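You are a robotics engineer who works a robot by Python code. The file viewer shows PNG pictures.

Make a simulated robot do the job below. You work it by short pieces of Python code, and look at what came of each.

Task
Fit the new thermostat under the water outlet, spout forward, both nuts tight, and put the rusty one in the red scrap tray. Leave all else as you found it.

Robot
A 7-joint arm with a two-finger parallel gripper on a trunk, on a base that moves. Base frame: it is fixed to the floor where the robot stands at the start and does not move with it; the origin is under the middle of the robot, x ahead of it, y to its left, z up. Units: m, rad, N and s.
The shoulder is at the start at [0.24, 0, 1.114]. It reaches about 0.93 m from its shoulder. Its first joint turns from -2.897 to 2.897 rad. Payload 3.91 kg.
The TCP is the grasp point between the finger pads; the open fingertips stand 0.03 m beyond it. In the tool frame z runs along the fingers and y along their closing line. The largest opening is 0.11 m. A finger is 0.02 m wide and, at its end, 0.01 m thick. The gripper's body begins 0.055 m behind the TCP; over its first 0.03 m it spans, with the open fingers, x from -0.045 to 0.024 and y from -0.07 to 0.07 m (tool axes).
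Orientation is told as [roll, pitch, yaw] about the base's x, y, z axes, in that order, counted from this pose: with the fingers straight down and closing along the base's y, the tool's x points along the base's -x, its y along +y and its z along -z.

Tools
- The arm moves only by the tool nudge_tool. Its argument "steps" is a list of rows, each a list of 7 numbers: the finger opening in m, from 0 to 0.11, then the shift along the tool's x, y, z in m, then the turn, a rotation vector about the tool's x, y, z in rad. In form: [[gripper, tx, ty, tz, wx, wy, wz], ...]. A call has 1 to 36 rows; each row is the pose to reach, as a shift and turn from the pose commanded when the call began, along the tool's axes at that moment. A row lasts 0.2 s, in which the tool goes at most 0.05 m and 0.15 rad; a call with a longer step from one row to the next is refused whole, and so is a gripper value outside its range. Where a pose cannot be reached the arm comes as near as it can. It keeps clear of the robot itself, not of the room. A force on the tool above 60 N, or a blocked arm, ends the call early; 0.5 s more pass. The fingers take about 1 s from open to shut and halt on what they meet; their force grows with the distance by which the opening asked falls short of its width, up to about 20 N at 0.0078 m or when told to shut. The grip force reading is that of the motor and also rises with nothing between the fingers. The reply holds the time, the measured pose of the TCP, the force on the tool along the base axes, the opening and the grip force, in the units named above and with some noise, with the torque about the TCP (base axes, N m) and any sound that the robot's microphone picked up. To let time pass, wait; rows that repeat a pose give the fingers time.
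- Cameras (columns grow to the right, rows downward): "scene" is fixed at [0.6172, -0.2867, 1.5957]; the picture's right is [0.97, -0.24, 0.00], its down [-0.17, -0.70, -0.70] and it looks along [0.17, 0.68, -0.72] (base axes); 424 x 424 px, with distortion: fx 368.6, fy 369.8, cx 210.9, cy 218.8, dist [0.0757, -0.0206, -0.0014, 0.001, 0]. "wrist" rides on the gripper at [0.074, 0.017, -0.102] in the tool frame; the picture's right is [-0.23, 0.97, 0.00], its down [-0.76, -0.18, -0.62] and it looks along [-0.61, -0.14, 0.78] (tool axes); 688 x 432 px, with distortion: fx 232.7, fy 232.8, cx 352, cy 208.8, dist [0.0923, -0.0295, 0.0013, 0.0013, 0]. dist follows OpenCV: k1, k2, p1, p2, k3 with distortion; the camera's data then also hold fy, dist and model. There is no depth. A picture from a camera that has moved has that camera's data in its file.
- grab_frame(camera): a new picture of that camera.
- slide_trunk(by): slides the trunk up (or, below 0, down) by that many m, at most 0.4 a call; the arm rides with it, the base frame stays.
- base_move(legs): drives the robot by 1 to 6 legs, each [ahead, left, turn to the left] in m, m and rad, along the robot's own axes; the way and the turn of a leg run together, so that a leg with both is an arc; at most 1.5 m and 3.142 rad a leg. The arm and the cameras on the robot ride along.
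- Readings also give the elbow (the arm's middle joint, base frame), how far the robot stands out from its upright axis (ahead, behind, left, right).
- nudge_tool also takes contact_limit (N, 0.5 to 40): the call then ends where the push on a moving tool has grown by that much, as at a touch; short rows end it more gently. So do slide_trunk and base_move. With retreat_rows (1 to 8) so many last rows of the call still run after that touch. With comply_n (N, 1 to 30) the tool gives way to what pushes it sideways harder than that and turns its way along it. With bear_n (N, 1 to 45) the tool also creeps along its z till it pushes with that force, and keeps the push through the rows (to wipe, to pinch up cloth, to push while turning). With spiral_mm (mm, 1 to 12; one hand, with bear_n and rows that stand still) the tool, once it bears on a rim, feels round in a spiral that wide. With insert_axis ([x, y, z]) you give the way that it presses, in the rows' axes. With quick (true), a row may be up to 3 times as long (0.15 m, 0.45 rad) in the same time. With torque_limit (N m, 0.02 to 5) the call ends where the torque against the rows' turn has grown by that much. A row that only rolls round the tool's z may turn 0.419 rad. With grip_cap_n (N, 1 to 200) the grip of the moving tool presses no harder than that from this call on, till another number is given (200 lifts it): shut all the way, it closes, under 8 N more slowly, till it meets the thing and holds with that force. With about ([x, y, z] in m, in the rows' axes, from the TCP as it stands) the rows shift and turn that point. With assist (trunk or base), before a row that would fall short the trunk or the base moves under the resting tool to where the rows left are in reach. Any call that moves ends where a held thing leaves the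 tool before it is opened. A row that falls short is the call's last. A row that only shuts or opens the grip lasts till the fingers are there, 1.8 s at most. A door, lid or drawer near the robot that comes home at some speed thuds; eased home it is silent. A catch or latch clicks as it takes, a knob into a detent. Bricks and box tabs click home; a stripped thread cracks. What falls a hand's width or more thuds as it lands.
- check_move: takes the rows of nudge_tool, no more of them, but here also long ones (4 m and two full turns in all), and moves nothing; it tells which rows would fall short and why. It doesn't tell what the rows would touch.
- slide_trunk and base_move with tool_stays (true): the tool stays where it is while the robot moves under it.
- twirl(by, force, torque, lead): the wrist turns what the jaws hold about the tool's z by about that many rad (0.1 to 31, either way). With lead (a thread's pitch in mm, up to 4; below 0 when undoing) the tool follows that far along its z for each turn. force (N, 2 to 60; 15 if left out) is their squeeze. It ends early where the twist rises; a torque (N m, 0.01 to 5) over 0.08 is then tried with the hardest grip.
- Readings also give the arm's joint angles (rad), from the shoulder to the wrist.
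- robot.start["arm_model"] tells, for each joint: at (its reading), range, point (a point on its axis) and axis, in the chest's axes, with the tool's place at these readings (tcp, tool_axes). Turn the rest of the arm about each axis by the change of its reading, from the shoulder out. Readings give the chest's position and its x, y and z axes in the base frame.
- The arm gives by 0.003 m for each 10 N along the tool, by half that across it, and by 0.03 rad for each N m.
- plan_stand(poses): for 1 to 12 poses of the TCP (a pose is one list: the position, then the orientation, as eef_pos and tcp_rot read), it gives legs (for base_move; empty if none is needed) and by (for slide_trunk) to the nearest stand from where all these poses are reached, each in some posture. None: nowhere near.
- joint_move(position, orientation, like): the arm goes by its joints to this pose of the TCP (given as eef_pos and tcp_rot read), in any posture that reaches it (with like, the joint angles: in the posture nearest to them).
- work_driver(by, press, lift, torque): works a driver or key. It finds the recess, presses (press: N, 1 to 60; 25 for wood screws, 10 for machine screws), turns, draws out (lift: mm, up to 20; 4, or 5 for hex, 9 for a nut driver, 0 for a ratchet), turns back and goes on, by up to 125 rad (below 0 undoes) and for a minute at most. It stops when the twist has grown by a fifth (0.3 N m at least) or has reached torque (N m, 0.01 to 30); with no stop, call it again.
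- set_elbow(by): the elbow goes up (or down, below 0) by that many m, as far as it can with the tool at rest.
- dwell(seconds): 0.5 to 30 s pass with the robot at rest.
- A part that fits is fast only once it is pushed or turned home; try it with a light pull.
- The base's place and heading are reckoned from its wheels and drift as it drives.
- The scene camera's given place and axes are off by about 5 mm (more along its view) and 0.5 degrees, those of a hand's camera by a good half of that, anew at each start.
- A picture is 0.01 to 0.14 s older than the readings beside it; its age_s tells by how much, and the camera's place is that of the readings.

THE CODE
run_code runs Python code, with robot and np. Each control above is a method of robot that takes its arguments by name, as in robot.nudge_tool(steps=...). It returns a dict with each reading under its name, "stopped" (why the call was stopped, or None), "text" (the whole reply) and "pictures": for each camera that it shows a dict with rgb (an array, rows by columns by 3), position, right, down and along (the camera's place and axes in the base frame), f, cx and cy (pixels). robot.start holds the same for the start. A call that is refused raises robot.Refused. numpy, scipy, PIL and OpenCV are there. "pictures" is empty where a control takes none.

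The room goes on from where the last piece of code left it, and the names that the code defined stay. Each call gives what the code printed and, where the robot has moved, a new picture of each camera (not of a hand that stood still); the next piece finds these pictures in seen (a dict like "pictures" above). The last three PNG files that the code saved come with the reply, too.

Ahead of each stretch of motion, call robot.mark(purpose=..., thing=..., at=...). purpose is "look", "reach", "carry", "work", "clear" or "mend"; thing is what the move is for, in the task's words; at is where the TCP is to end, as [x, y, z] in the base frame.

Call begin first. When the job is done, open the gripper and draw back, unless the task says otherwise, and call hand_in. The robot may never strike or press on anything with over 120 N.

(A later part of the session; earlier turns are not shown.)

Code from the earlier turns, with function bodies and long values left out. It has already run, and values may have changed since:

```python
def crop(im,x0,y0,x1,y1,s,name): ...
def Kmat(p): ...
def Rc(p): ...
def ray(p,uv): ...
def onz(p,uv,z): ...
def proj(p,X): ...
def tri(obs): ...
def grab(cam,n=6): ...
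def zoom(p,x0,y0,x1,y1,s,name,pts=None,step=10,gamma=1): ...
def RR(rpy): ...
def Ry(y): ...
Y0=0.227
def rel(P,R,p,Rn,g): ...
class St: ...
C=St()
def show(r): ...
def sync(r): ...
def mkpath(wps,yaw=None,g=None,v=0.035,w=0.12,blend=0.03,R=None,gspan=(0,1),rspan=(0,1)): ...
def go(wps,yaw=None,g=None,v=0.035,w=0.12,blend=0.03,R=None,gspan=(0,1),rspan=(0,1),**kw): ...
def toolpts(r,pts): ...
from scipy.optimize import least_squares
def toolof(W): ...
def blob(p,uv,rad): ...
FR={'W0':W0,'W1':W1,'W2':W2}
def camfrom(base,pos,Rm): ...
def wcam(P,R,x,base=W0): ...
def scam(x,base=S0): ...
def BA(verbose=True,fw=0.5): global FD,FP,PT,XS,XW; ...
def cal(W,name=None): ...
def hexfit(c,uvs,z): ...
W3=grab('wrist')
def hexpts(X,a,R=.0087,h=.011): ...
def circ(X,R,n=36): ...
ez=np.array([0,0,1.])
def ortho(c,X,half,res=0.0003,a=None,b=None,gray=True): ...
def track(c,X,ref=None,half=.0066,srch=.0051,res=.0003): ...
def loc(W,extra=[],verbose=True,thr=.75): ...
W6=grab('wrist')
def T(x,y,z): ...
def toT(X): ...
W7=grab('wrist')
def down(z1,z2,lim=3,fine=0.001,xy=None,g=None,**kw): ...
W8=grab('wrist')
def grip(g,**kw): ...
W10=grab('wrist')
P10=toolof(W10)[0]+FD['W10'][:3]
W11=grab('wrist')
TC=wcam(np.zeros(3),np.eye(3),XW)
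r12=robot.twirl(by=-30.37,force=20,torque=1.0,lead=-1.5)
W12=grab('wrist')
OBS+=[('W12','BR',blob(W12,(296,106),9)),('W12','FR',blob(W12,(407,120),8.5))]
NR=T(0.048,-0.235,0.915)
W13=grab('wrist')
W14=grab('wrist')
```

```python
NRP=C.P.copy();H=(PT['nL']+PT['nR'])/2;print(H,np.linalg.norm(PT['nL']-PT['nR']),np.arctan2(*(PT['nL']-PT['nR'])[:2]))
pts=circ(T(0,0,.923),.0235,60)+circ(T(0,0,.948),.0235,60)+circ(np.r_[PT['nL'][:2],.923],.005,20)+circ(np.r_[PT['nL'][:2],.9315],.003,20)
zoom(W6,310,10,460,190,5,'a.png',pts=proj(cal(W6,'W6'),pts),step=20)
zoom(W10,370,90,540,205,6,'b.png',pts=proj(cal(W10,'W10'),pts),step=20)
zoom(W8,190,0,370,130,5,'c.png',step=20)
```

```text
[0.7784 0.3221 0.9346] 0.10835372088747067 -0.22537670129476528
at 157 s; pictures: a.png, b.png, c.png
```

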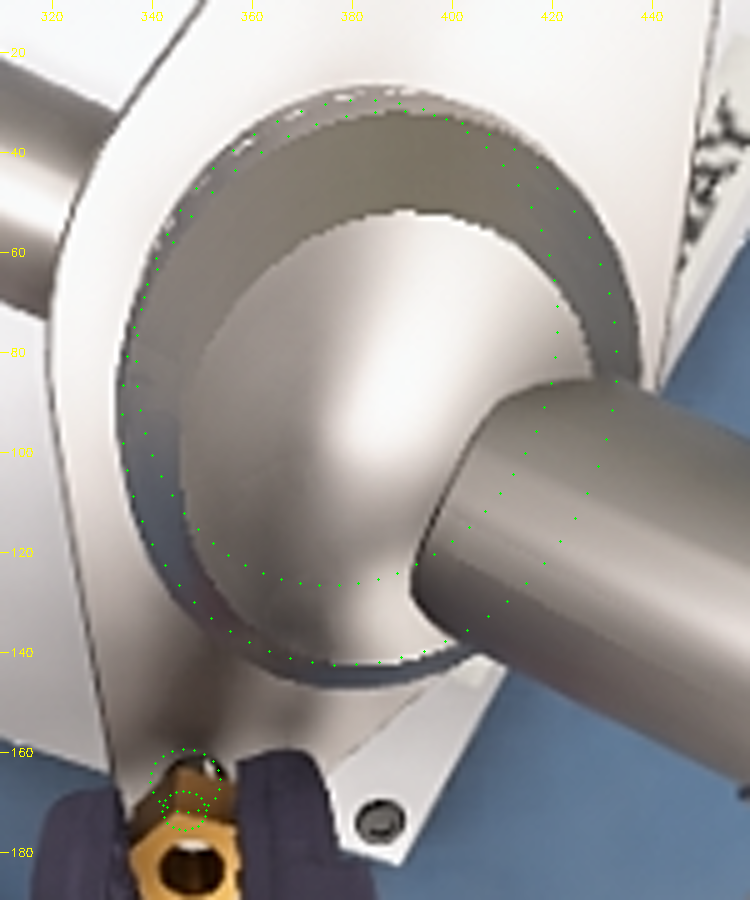

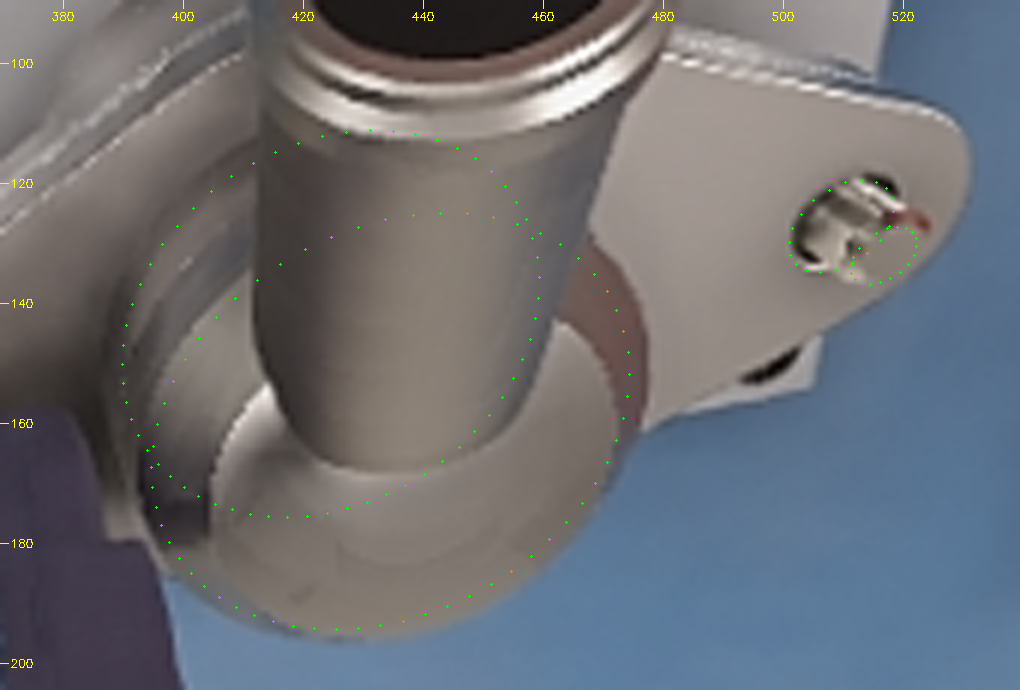

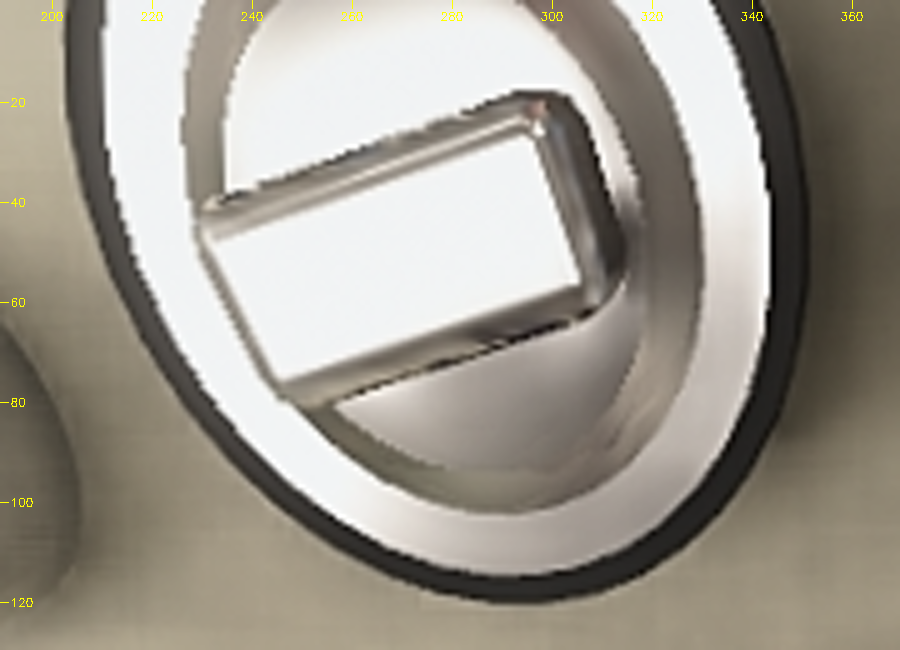

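```python
robot.mark(purpose='clear',thing='right nut of the water outlet',at=list(C.P))
grip(0.026);W15=grab('wrist')
C.R=RR([0,0.001,0.2305]);C.P=C.P+[0.0005,0.0003,0]
robot.mark(purpose='reach',thing='water outlet',at=list(T(0,0,0.958)))
r16=go([np.r_[C.P[:2],1.025],T(0,0,1.025),T(0,0,0.99)],yaw=Y0,g=0.064,gspan=(0.1,1),v=0.035)
REF=cal(W3,'W3');LM={'FL':PT['FL'].copy(),'FR':PT['FR'].copy()};ZP=0.8688
for i,u in enumerate([(245,101),(262,96),(280,92),(296,87),(310,84)]): LM['t%d'%i]=onz(REF,u,ZP)
W16=grab('wrist');c16=loc(W16)
def studs(): return sum([circ(np.r_[PT[n][:2],.923],.005,20)+circ(np.r_[PT[n][:2],.9315],.003,20) for n in('nL','nR')],[])
zoom(W16,255,70,445,220,5,'a.png',pts=proj(c16,circ(T(0,0,.949),.0245,60)+studs()),step=20)
```

```text
{'stopped': None, 'time_s': 157.4, 'eef_pos': [0.8782, 0.1045, 0.8942], 'tcp_rot': [0.0, 0.0, 0.232], 'contact_force': [0.0, -0.1, 0.7], 'mean force': [-0.05, -0.24, 0.2], 'torque': [-0.03, -0.03, 0.01], 'width': 0.0265, 'grip_force': 0.0, 'joint angles': [-0.986, 1.524, 1.569, 1.85, -1.529, -1.587, -1.096], 'elbow': [0.6178, 0.3559, 1.0967], "joints allow a turn about the tool's z of": [4.014, -1.92], 'chest position': [0.2915, 0.0742, 1.1127]}
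{'stopped': None, 'time_s': 161.7, 'eef_pos': [0.78, 0.3229, 0.9902], 'tcp_rot': [-0.003, 0.001, 0.227], 'contact_force': [0.7, 0.1, 0.5], 'torque': [-0.01, 0.01, -0.06], 'width': 0.0645, 'grip_force': 0.1, 'joint angles': [-1.529, 1.627, 1.393, 1.929, -1.688, -1.717, -0.639], 'elbow': [0.4413, 0.4321, 1.138], "joints allow a turn about the tool's z of": [3.491, -2.443], 'chest position': [0.2907, 0.0751, 1.1113]}
loc n 5 cost 1.7 cam-read [0.7802 0.3228 0.989 ] true [0.7802 0.3221 0.9889] d [ 0.     -0.0007 -0.0001  0.0003  0.0001  0.0002] rpy [-0.0013  0.0014  0.2264]
at 162 s; pictures: scene, wrist, a.png
```

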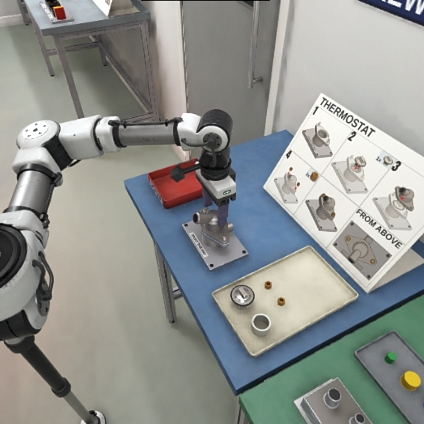

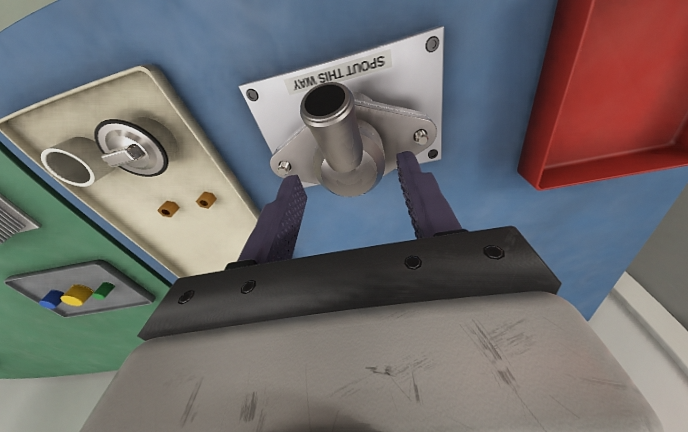

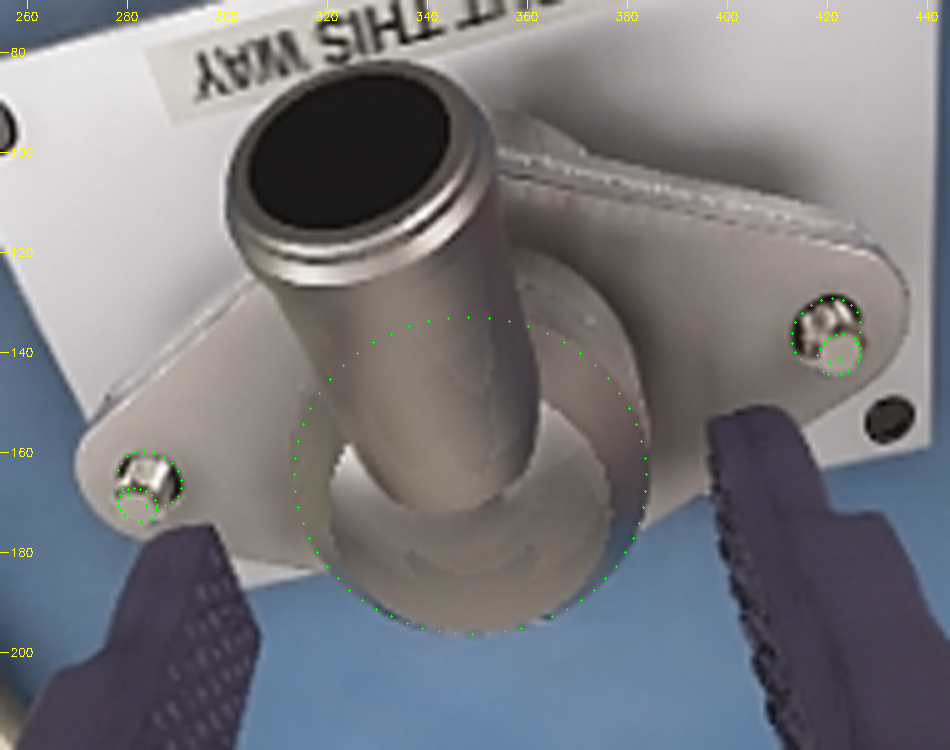

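```python
C.P=np.array([0.7800,0.3223,0.9893])
r17=go([T(0,0,0.958)],yaw=0.226,v=0.012)
r18=grip(0.0)
W18=grab('wrist');c18=loc(W18)
zoom(W18,245,70,465,240,4.5,'a.png',pts=proj(c18,circ(T(0,0,.949),.0245,60)+studs()),step=20)
```

```text
{'stopped': None, 'time_s': 162.9, 'eef_pos': [0.7789, 0.3229, 0.9581], 'tcp_rot': [-0.003, 0.002, 0.227], 'contact_force': [0.1, 1.0, -0.4], 'torque': [0.0, -0.01, 0.02], 'width': 0.0645, 'grip_force': 0.1, 'joint angles': [-1.539, 1.59, 1.452, 1.95, -1.634, -1.674, -0.641], 'elbow': [0.4389, 0.4333, 1.1237], "joints allow a turn about the tool's z of": [3.491, -2.269], 'chest position': [0.2924, 0.076, 1.1131]}
{'stopped': None, 'time_s': 164.1, 'eef_pos': [0.7789, 0.3228, 0.9581], 'tcp_rot': [0.0, 0.001, 0.218], 'contact_force': [-0.5, 0.7, 0.4], 'mean force': [0.18, 0.23, 0.33], 'torque': [-0.08, -0.06, 0.01], 'width': 0.0517, 'grip_force': 20.3, 'joint angles': [-1.539, 1.588, 1.452, 1.951, -1.632, -1.676, -0.634], 'elbow': [0.4389, 0.4333, 1.1237], "joints allow a turn about the tool's z of": [3.491, -2.269], 'chest position': [0.2923, 0.076, 1.1131]}
loc n 7 cost 2.1 cam-read [0.779  0.3221 0.9581] true [0.7784 0.3216 0.9575] d [-0.0006 -0.0005 -0.0006  0.0004  0.0001  0.0003] rpy [-0.0001 -0.0011  0.2187]
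at 164 s; pictures: scene, wrist, a.png
```

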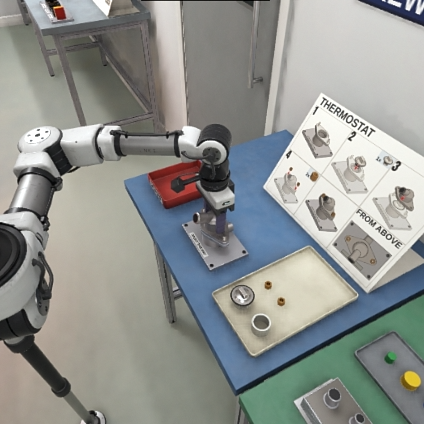

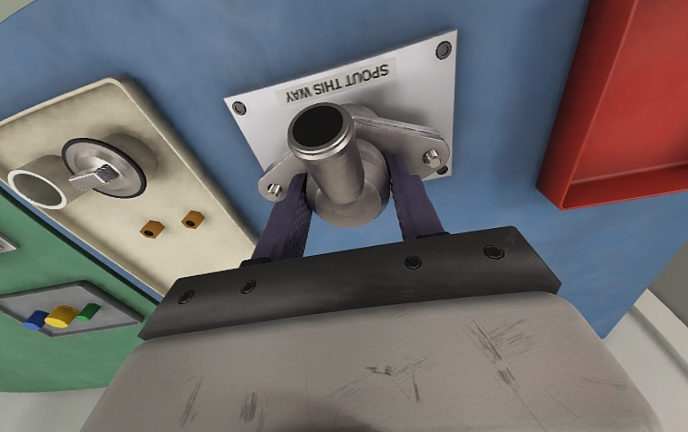

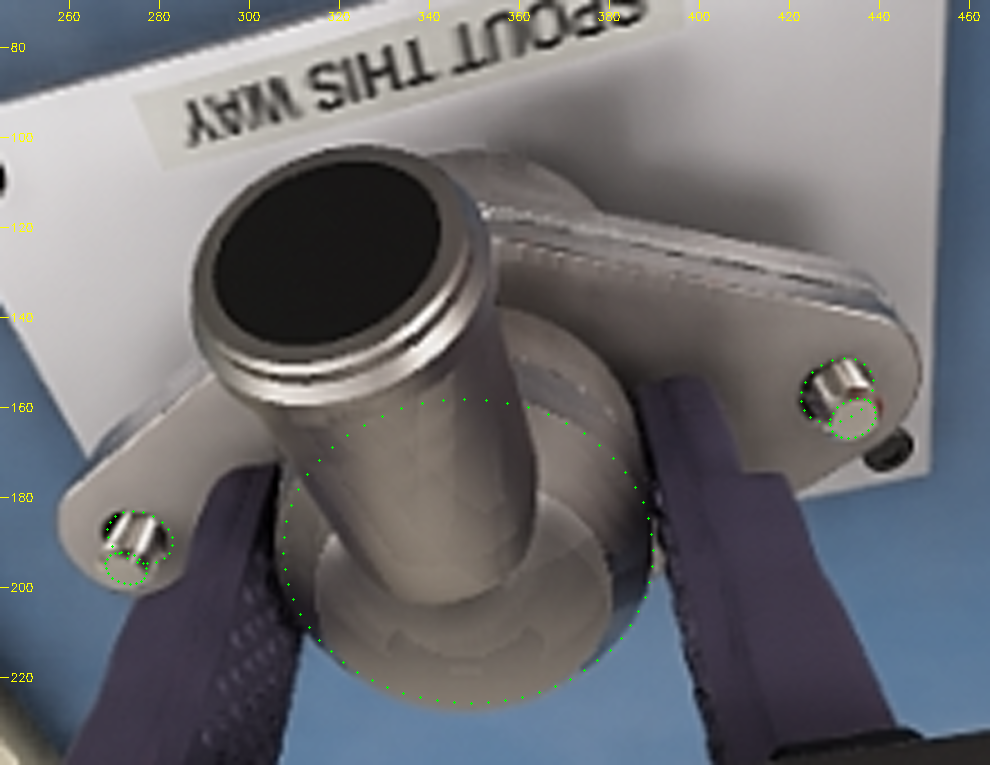

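```python
OP=T(0.13,-0.222,0.905)
robot.mark(purpose='carry',thing='water outlet',at=list(OP))
r19=go([T(0,0,1.012)],v=0.01,contact_limit=15)
W19=grab('wrist');S19=grab('scene')
zoom(W19,245,60,465,240,4.5,'a.png',step=20);zoom(S19,170,170,260,280,8,'b.png')
```

```text
{'stopped': None, 'time_s': 167.2, 'eef_pos': [0.7782, 0.3226, 1.012], 'tcp_rot': [0.0, 0.001, 0.218], 'contact_force': [-0.7, -0.9, -2.0], 'torque': [-0.01, -0.01, 0.01], 'width': 0.0517, 'grip_force': 19.5, 'joint angles': [-1.531, 1.665, 1.356, 1.916, -1.735, -1.738, -0.628], 'elbow': [0.4429, 0.4315, 1.1509], "joints allow a turn about the tool's z of": [3.665, -2.443], 'chest position': [0.2906, 0.0743, 1.1108]}
at 167 s; pictures: scene, wrist, a.png, b.png
```

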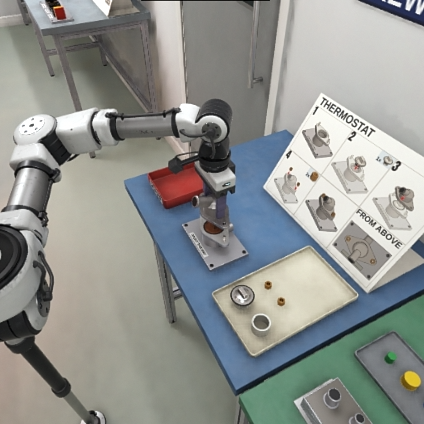

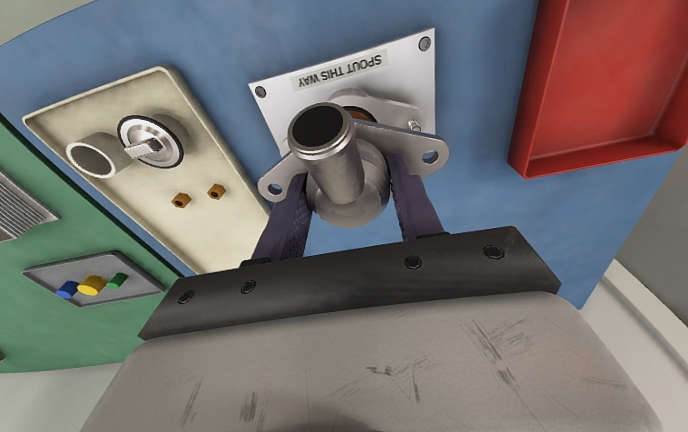

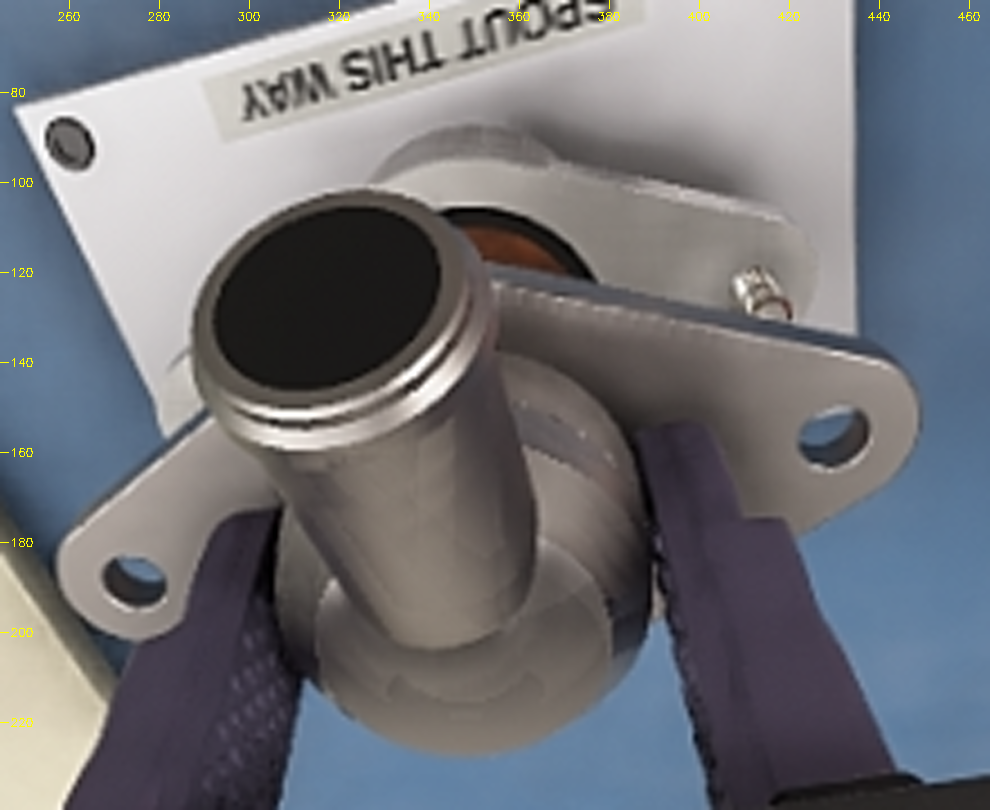

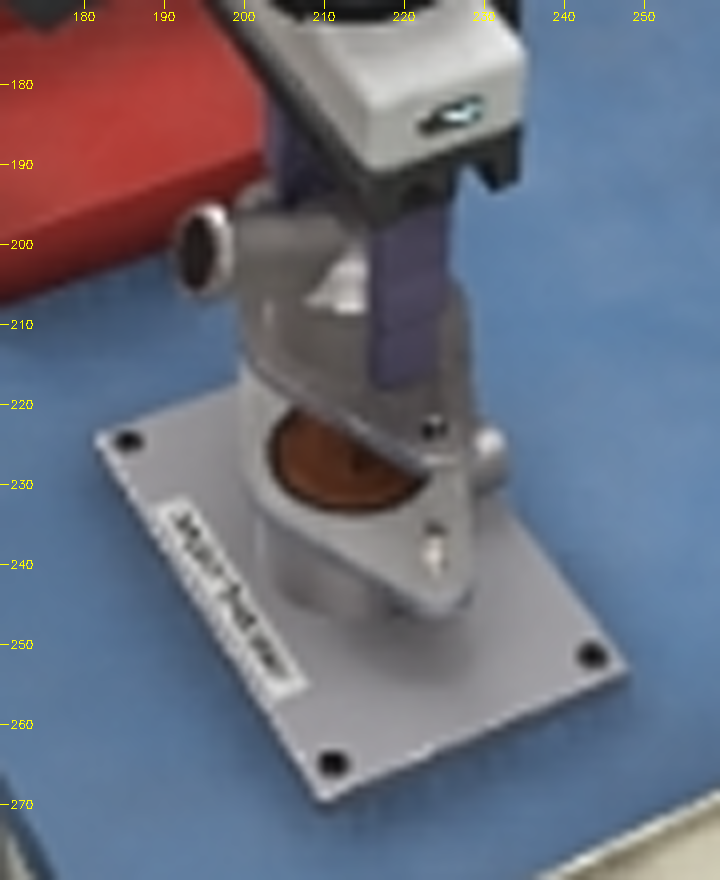

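```python
r20=go([T(0.13,-0.221,1.012),T(0.13,-0.221,0.93)],v=0.03,blend=0.07)
W20=grab('wrist');S20=grab('scene')
zoom(W20,200,60,500,260,3.3,'a.png',step=20);zoom(S20,185,200,245,260,15,'b.png')
```

```text
{'stopped': None, 'time_s': 171.3, 'eef_pos': [0.9544, 0.1342, 0.9297], 'tcp_rot': [0.0, 0.001, 0.218], 'contact_force': [1.0, 0.2, -1.6], 'torque': [0.01, -0.02, 0.0], 'width': 0.0517, 'grip_force': 20.1, 'joint angles': [-0.874, 1.604, 1.546, 1.536, -1.604, -1.597, -0.88], 'elbow': [0.6499, 0.3284, 1.1249], "joints allow a turn about the tool's z of": [3.84, -2.094], 'chest position': [0.292, 0.0763, 1.113]}
at 171 s; pictures: scene, wrist, a.png, b.png
```

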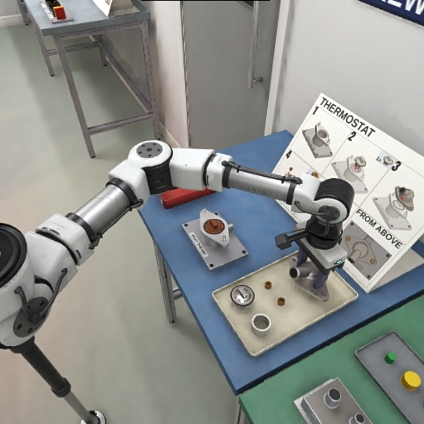

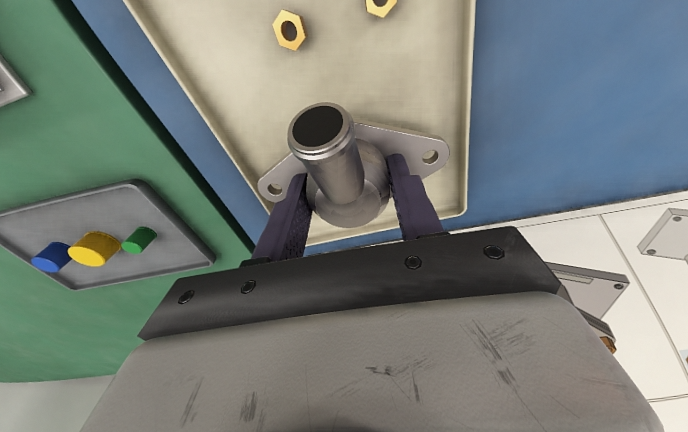

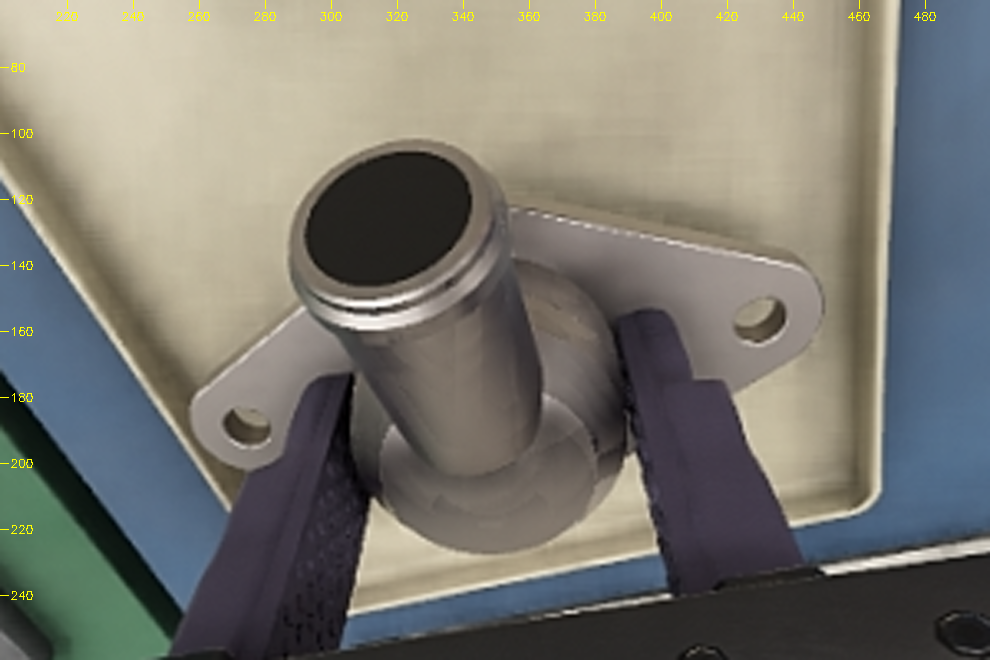

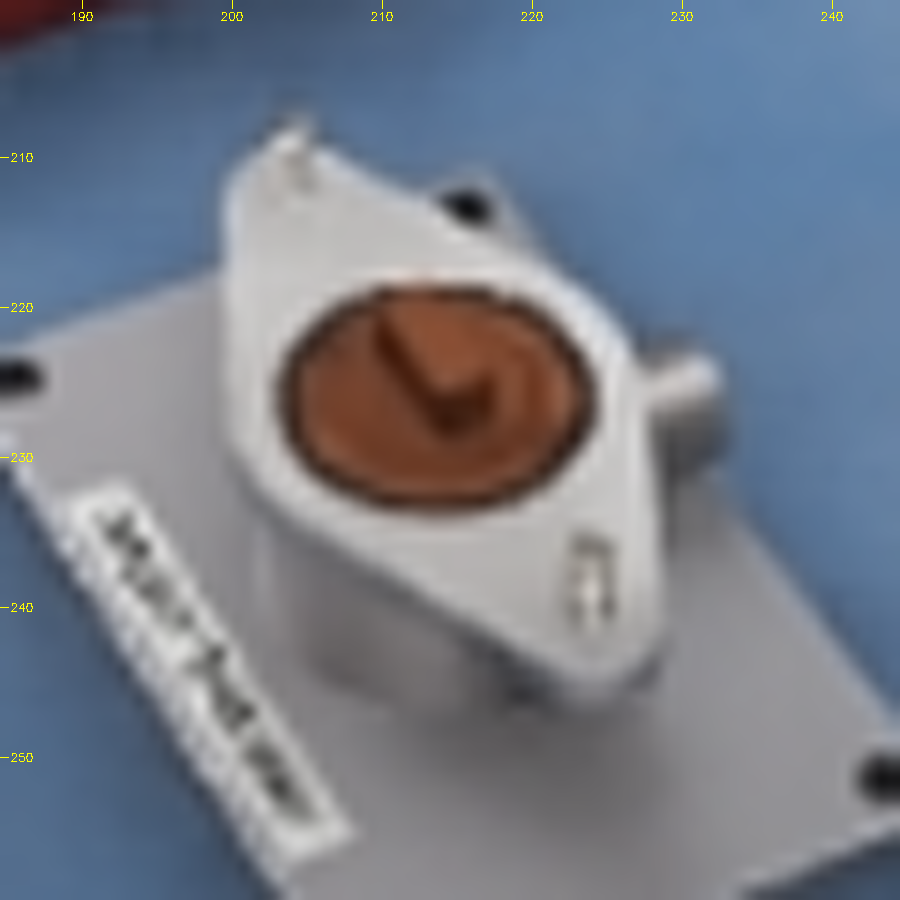

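```python
r21=down(0.910,0.895)
W21=grab('wrist')
zoom(W7,235,0,360,105,8,'a.png');zoom(W11,115,112,210,192,10,'b.png');zoom(W13,315,0,490,100,5.5,'c.png')
```

```text
camread [0.9548 0.1356 0.9037]
{'stopped': "stopped in row 15: the force on the tool changed by as much as was asked; the commanded pose now lies on the row's line, as far along as the tool got", 'time_s': 174.9, 'eef_pos': [0.9556, 0.136, 0.9035], 'tcp_rot': [0.0, 0.001, 0.218], 'contact_force': [-0.7, 0.9, -2.2], 'torque': [-0.01, 0.0, -0.02], 'width': 0.0517, 'grip_force': 19.4, 'joint angles': [-0.874, 1.564, 1.571, 1.538, -1.564, -1.573, -0.881], 'elbow': [0.6515, 0.33, 1.1064], "joints allow a turn about the tool's z of": [3.84, -2.094], 'chest position': [0.292, 0.0763, 1.113], 'stopped in row 15': "the force on the tool changed by as much as was asked; the commanded pose now lies on the row's line, as far along as the tool got"}
at 175 s; pictures: scene, wrist, a.png, b.png, c.png
```

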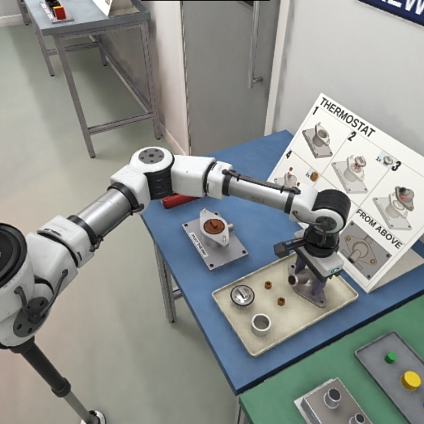

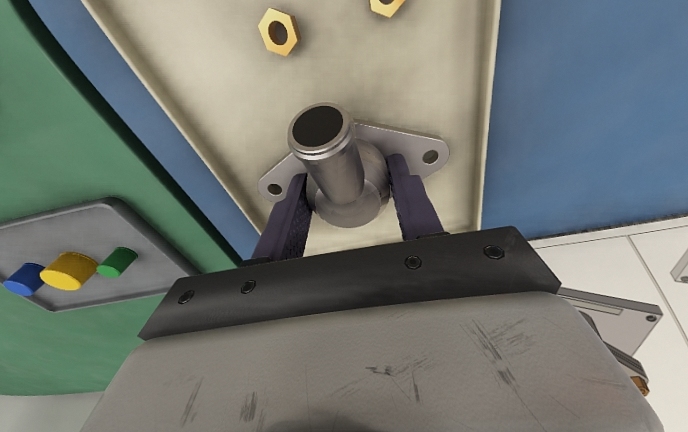

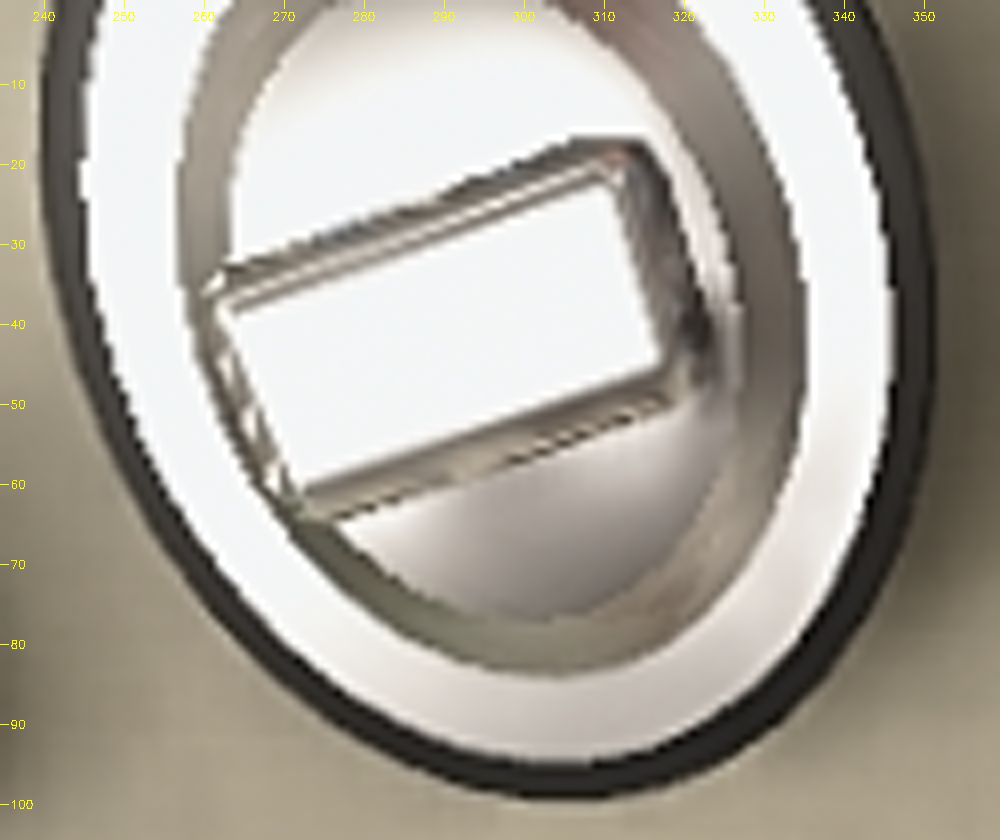

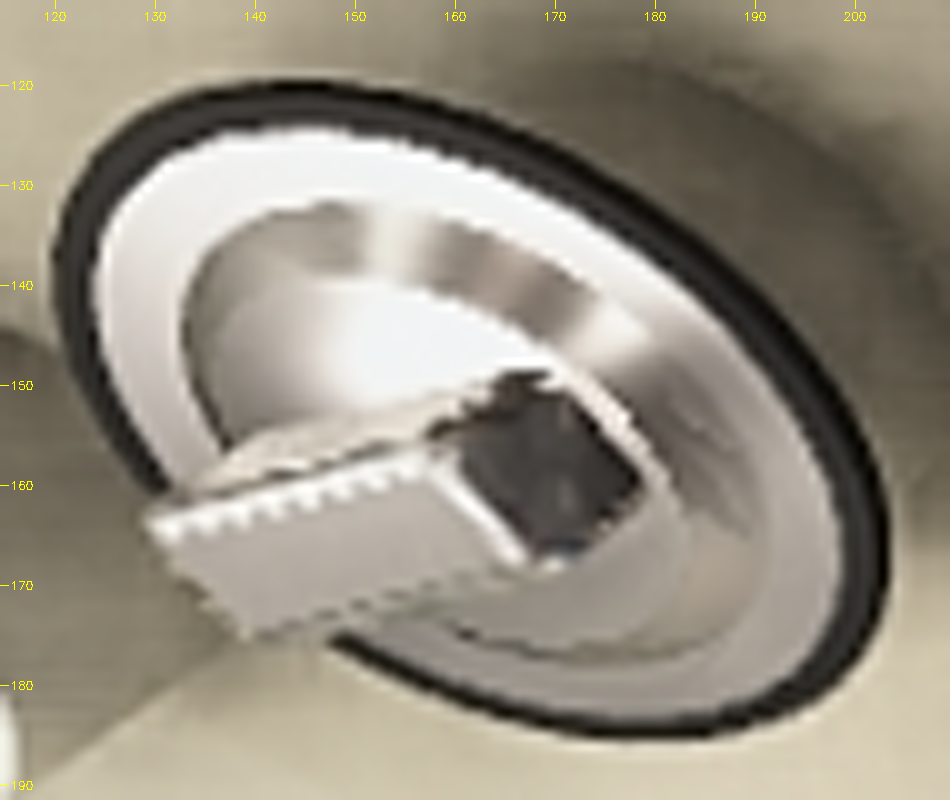

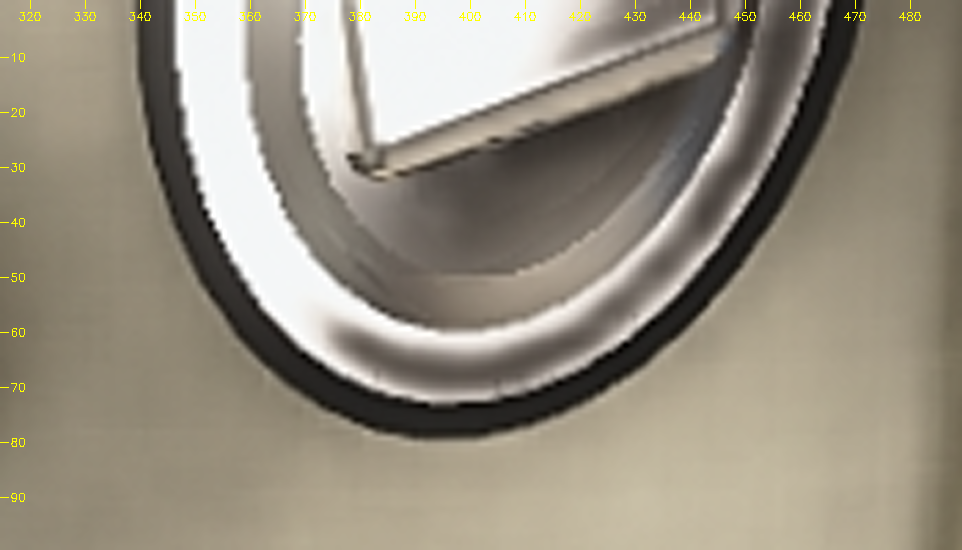

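```python
OUTP=C.P.copy()
from scipy.ndimage import map_coordinates
def edges(c,X,R,sign,srch=3,n=72,minc=15,ch=None):
    g=c['rgb'].astype(float);g=g.mean(2) if ch is None else g[...,ch]
    p=proj(c,circ(X,R,n));t=np.roll(p,-1,0)-np.roll(p,1,0);nn=np.c_[t[:,1],-t[:,0]];nn/=np.linalg.norm(nn,axis=1)[:,None]
    nn*=np.sign(((p-p.mean(0))*nn).sum(1))[:,None];s=np.arange(-srch,srch+.01,.1);out=[]
    for a,b in zip(p,nn):
        if not(srch+2<a[0]<g.shape[1]-srch-2 and srch+2<a[1]<g.shape[0]-srch-2):continue
        f=lambda ss:map_coordinates(g,[a[1]+ss*b[1],a[0]+ss*b[0]],order=1)
        d=sign*(f(s+.8)-f(s-.8));i=d.argmax()
        if d[i]>minc and 3<i<len(s)-4:
            k=slice(max(0,i-8),i+9);w=np.clip(d[k]-.6*d[i],0,None);out.append(a+b*(w@s[k])/w.sum())
    return np.array(out)
def fitcirc(cs,X,R,sign,fixz=False,fixR=False,srchs=(5,3,2),minc=25,ch=None):
    x=np.r_[X,R]
    for sr in srchs:
        E=[[ray(c,u) for u in edges(c,x[:3],x[3],sign,sr,minc=minc,ch=ch)] for c in cs]
        O=np.array([o for e in E for o,d in e]);D=np.array([d for e in E for o,d in e])
        def res(y):
            P=O+D*((y[2]-O[:,2])/D[:,2])[:,None]
            return np.r_[(np.hypot(*(P[:,:2]-y[:2]).T)-y[3])/.0003]
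        free=[0,1]+([] if fixz else [2])+([] if fixR else [3])
        def full(v): y=x.copy();y[free]=v;return y
        s=least_squares(lambda v:res(full(v)),x[free],loss='cauchy',x_scale=.001);x=full(s.x)
    print('circle',x,'T',toT(x[:3]),'n',[len(e) for e in E],'medres mm %.2f'%(np.median(abs(s.fun))*.3));return x
c11=loc(W11);c10=cal(W10,'W10');c7=cal(W7);c8=cal(W8);c13=cal(W13);c19=loc(W19)
X,e=tri([(c7,(289.5,41.3)),(c11,(148.5,166.5)),(c8,(269.5,51))]);print(X,e,toT(X))
x=fitcirc([c7,c8,c11,c10,c13,c16,c18],np.r_[X[:2],.893],.024,-1)
for c,uvs in[(c7,[(263,39),(310,22.3),(317,44.7),(272,60)]),(c8,[(232.3,48),(296,26.8),(305.5,56),(246,76)])]:
    print([toT(onz(c,u,X[2])) for u in uvs])
NEWT=x[:3].copy();BT=X.copy()
def box(X,a,l,w,h): 
    u=np.array([np.cos(a),np.sin(a),0]);v=np.array([-np.sin(a),np.cos(a),0])
    return [X+u*w/2*i+v*l/2*j-ez*z for i in(-1,1) for j in(-1,1) for z in np.arange(0,h+1e-6,.002)]
zoom(W11,115,112,210,192,10,'b.png',pts=proj(c11,circ(x[:3],x[3],60)+circ(x[:3],.027,60)+box(X,Y0,.026,.012,.016)))
```

```text
loc n 7 cost 5.3 cam-read [0.7915 0.2686 0.9552] true [0.7914 0.2684 0.955 ] d [-0.0001 -0.0002 -0.0001  0.0008  0.0002 -0.0007] rpy [0.0028 0.0001 0.2283]
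loc n 7 cost 2.0 cam-read [0.7782 0.3231 1.0118] true [0.7785 0.3218 1.0115] d [ 0.0003 -0.0013 -0.0003  0.0002  0.      0.0001] rpy [0.0001 0.0016 0.2189]
[0.793  0.1293 0.9094] [array([ 1.1, -1. ]), array([0.3, 0. ]), array([-2. ,  1.1])] [-0.0292 -0.1912  0.9094]
circle [0.7932 0.1287 0.8931 0.0238] T [-0.0291 -0.1918  0.8931] n [48, 26, 69, 67, 35, 67, 67] medres mm 0.15
[array([-0.0321, -0.2026,  0.9094]), array([-0.0329, -0.181 ,  0.9094]), array([-0.0253, -0.1806,  0.9094]), array([-0.0244, -0.2022,  0.9094])]
[array([-0.0324, -0.2015,  0.9094]), array([-0.033 , -0.1799,  0.9094]), array([-0.0256, -0.1797,  0.9094]), array([-0.0246, -0.2013,  0.9094])]
at 175 s; pictures: b.png
```

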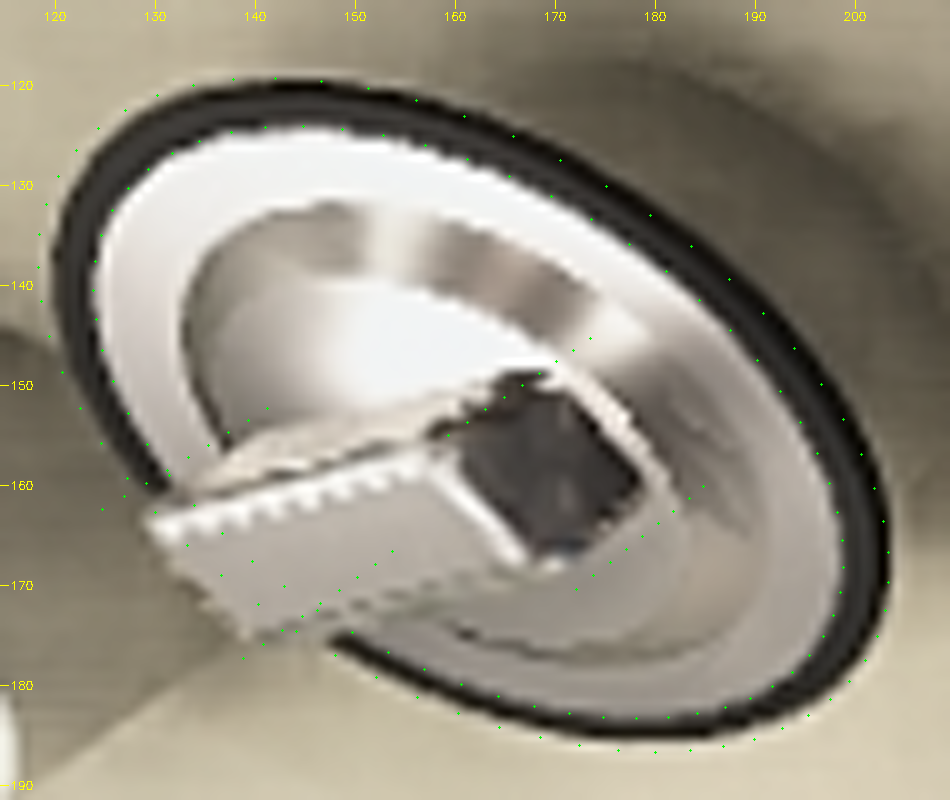

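```python
robot.mark(purpose='clear',thing='water outlet',at=list(C.P))
grip(0.064);W22=grab('wrist')
robot.mark(purpose='reach',thing='rusty thermostat',at=list(T(0,0,0.954)))
C.R=RR([0,0.0005,0.221])
r23=go([np.r_[C.P[:2],1.015],T(0,0,1.015),T(0,0,0.982)],yaw=Y0,g=0.038,gspan=(0.25,1),v=0.035)
W23=grab('wrist');c23=loc(W23)
zoom(W23,265,95,435,205,6,'a.png',pts=proj(c23,circ(T(0,0,.917),.0238,60)+box(T(0,0,.9333),Y0,.024,.01,.012)),step=20,gamma=.7)
zoom(W22,245,60,465,240,3,'b.png',step=20)
```

```text
{'stopped': None, 'time_s': 175.6, 'eef_pos': [0.9557, 0.136, 0.9035], 'tcp_rot': [0.0, 0.001, 0.218], 'contact_force': [-0.1, 0.3, 0.1], 'mean force': [-0.07, 0.07, -0.76], 'torque': [-0.04, 0.0, -0.02], 'width': 0.0634, 'grip_force': 0.1, 'joint angles': [-0.874, 1.564, 1.569, 1.536, -1.564, -1.573, -0.881], 'elbow': [0.6515, 0.33, 1.1064], "joints allow a turn about the tool's z of": [3.84, -2.094], 'chest position': [0.2918, 0.0763, 1.1131]}
{'stopped': None, 'time_s': 180.1, 'eef_pos': [0.7775, 0.3214, 0.9817], 'tcp_rot': [0.001, -0.002, 0.227], 'contact_force': [-0.2, -0.4, -0.6], 'torque': [0.0, 0.02, 0.04], 'width': 0.0377, 'grip_force': 0.0, 'joint angles': [-1.548, 1.662, 1.435, 1.948, -1.707, -1.662, -0.641], 'elbow': [0.4339, 0.431, 1.1472], "joints allow a turn about the tool's z of": [3.665, -2.269], 'chest position': [0.2918, 0.0763, 1.1126]}
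loc n 7 cost 2.1 cam-read [0.7775 0.3208 0.9824] true [0.7767 0.3204 0.9817] d [-0.0008 -0.0004 -0.0007  0.0004  0.0001 -0.0004] rpy [ 0.0003 -0.0013  0.2288]
at 180 s; pictures: scene, wrist, a.png, b.png
```

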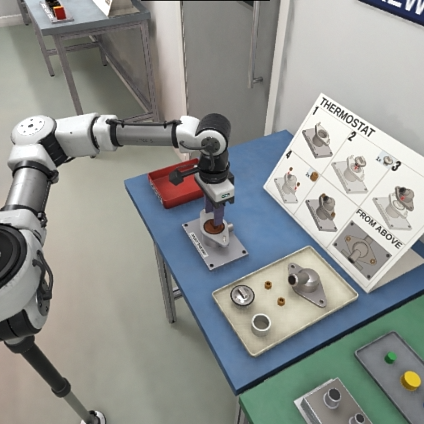

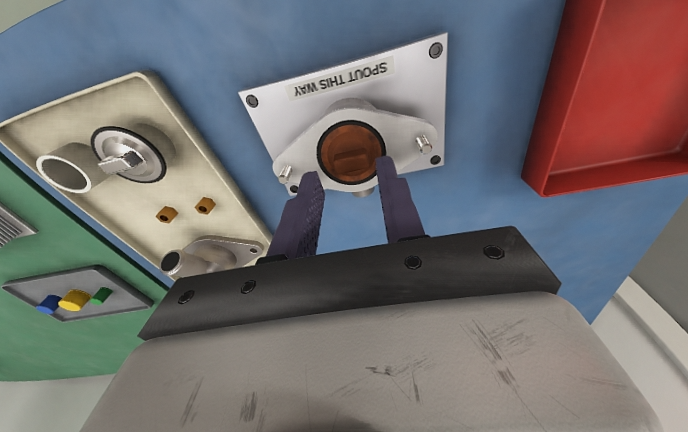

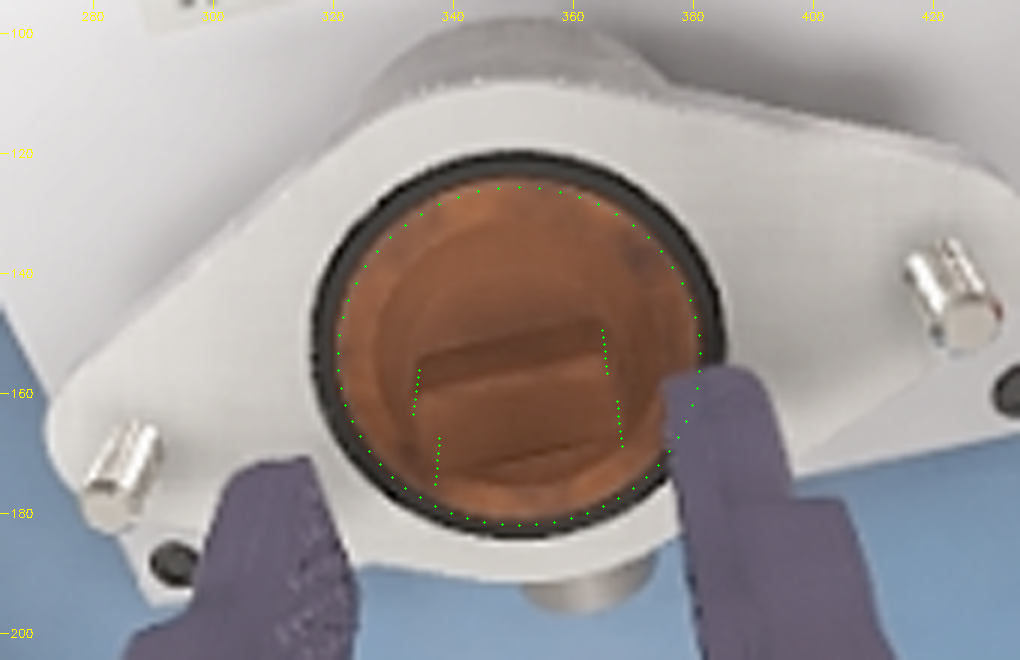

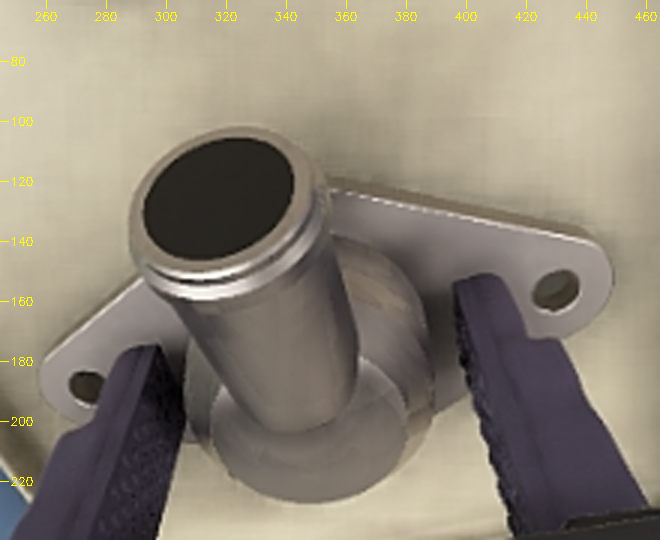

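```python
for z in(.914,.915,.916): xo=fitcirc([c23],T(0,0,z),.0238,-1,fixz=True,ch=0,srchs=(2.5,2))
C.P=c23['P']+[0.0003,0.0003,0]
r24=go([T(0,0,0.9525)],yaw=Y0,v=0.01,contact_limit=5)
r25=grip(0.0)
W25=grab('wrist');c25=loc(W25)
zoom(W25,265,105,445,225,5.5,'a.png',pts=proj(c25,circ(T(0,0,.9153),.0238,60)+box(T(0,0,.9316),Y0,.024,.01,.012)),step=20,gamma=.7)
```

```text
circle [0.7787 0.3219 0.914  0.0241] T [ 0.0003 -0.0003  0.914 ] n [66] medres mm 0.04
circle [0.7783 0.3219 0.915  0.024 ] T [-0.0001 -0.0002  0.915 ] n [66] medres mm 0.05
circle [0.7778 0.3219 0.916  0.0239] T [-0.0006 -0.0001  0.916 ] n [66] medres mm 0.05
{'stopped': None, 'time_s': 182.0, 'eef_pos': [0.778, 0.3231, 0.9536], 'tcp_rot': [0.001, -0.002, 0.229], 'contact_force': [0.2, -0.6, 0.4], 'torque': [0.0, -0.01, -0.01], 'width': 0.0377, 'grip_force': 0.1, 'joint angles': [-1.546, 1.62, 1.482, 1.953, -1.649, -1.632, -0.639], 'elbow': [0.4324, 0.4337, 1.1344], "joints allow a turn about the tool's z of": [3.491, -2.269], 'chest position': [0.2918, 0.0763, 1.1126]}
{'stopped': None, 'time_s': 182.8, 'eef_pos': [0.778, 0.3231, 0.9536], 'tcp_rot': [0.001, -0.002, 0.229], 'contact_force': [0.2, -0.7, 0.5], 'mean force': [-0.14, 0.2, -0.27], 'torque': [0.02, 0.03, 0.02], 'width': 0.0255, 'grip_force': 19.5, 'joint angles': [-1.546, 1.62, 1.482, 1.953, -1.648, -1.632, -0.639], 'elbow': [0.4324, 0.4337, 1.1344], "joints allow a turn about the tool's z of": [3.491, -2.269], 'chest position': [0.2918, 0.0763, 1.1126]}
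loc n 7 cost 2.4 cam-read [0.7777 0.3224 0.952 ] true [0.7781 0.3224 0.9521] d [ 0.0004 -0.      0.0002  0.0005  0.0001 -0.    ] rpy [-0.002 -0.003  0.228]
at 183 s; pictures: scene, wrist, a.png
```

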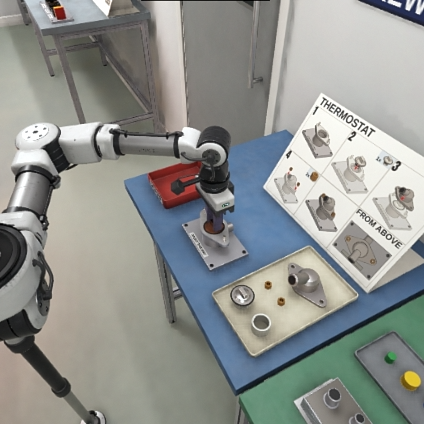

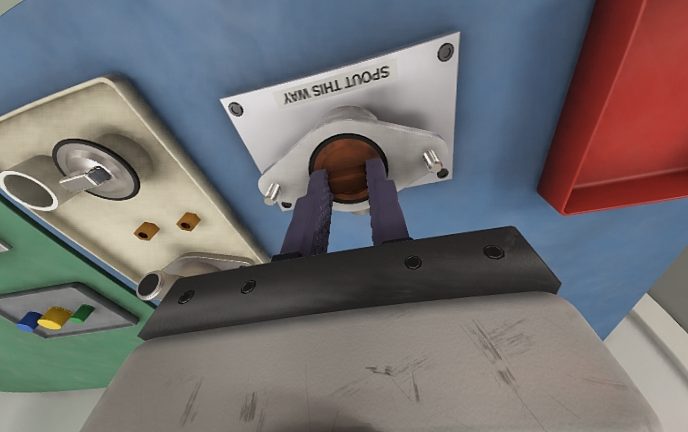

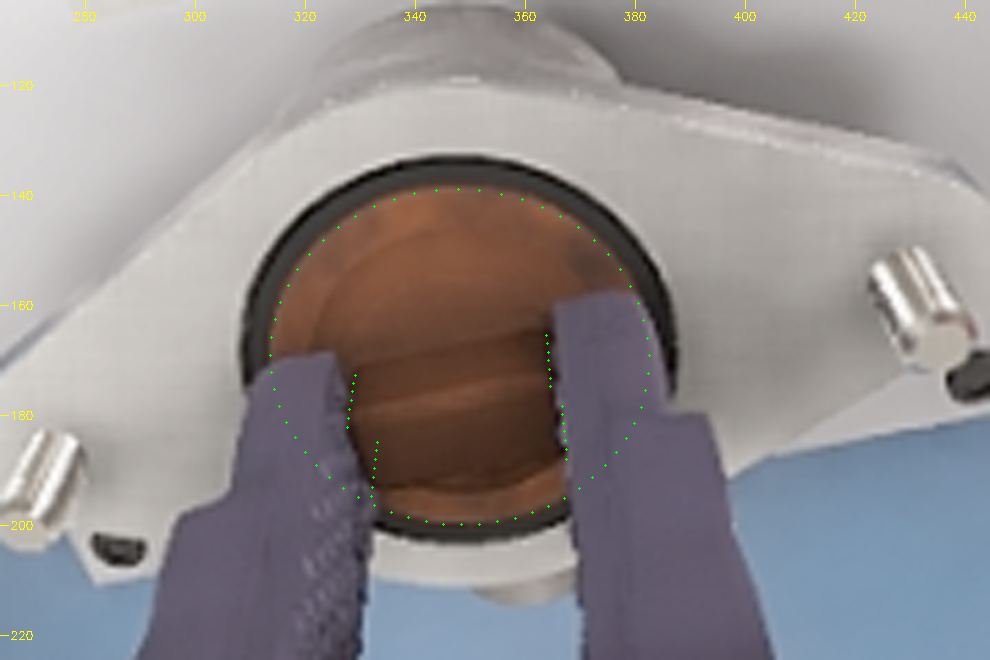

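```python
SC=scam(XS)
rc=[toT(onz(SC,uv,.893)) for uv in[(147,173),(197,157),(217,182),(164,200)]];print(rc);rcen=np.mean(rc,0)
robot.mark(purpose='carry',thing='rusty thermostat',at=list(T(rcen[0],rcen[1],0.927)))
r26=go([T(0,0,1.015)],v=0.01,contact_limit=15)
W26=grab('wrist');S26=grab('scene')
zoom(W26,265,85,445,225,5,'a.png',step=20,gamma=.7);zoom(S26,180,180,250,260,10,'b.png')
```

```text
[array([-0.0698,  0.3028,  0.893 ]), array([0.0981, 0.3051, 0.893 ]), array([0.0985, 0.1698, 0.893 ]), array([-0.0688,  0.1699,  0.893 ])]
{'stopped': None, 'time_s': 186.2, 'eef_pos': [0.7769, 0.3229, 1.0153], 'tcp_rot': [0.0, -0.002, 0.227], 'contact_force': [0.3, 0.4, -0.9], 'torque': [0.03, 0.02, 0.01], 'width': 0.025, 'grip_force': 20.0, 'joint angles': [-1.539, 1.707, 1.37, 1.915, -1.768, -1.709, -0.63], 'elbow': [0.4394, 0.4327, 1.1626], "joints allow a turn about the tool's z of": [3.665, -2.443], 'chest position': [0.2914, 0.0744, 1.1072]}
at 186 s; pictures: scene, wrist, a.png, b.png
```

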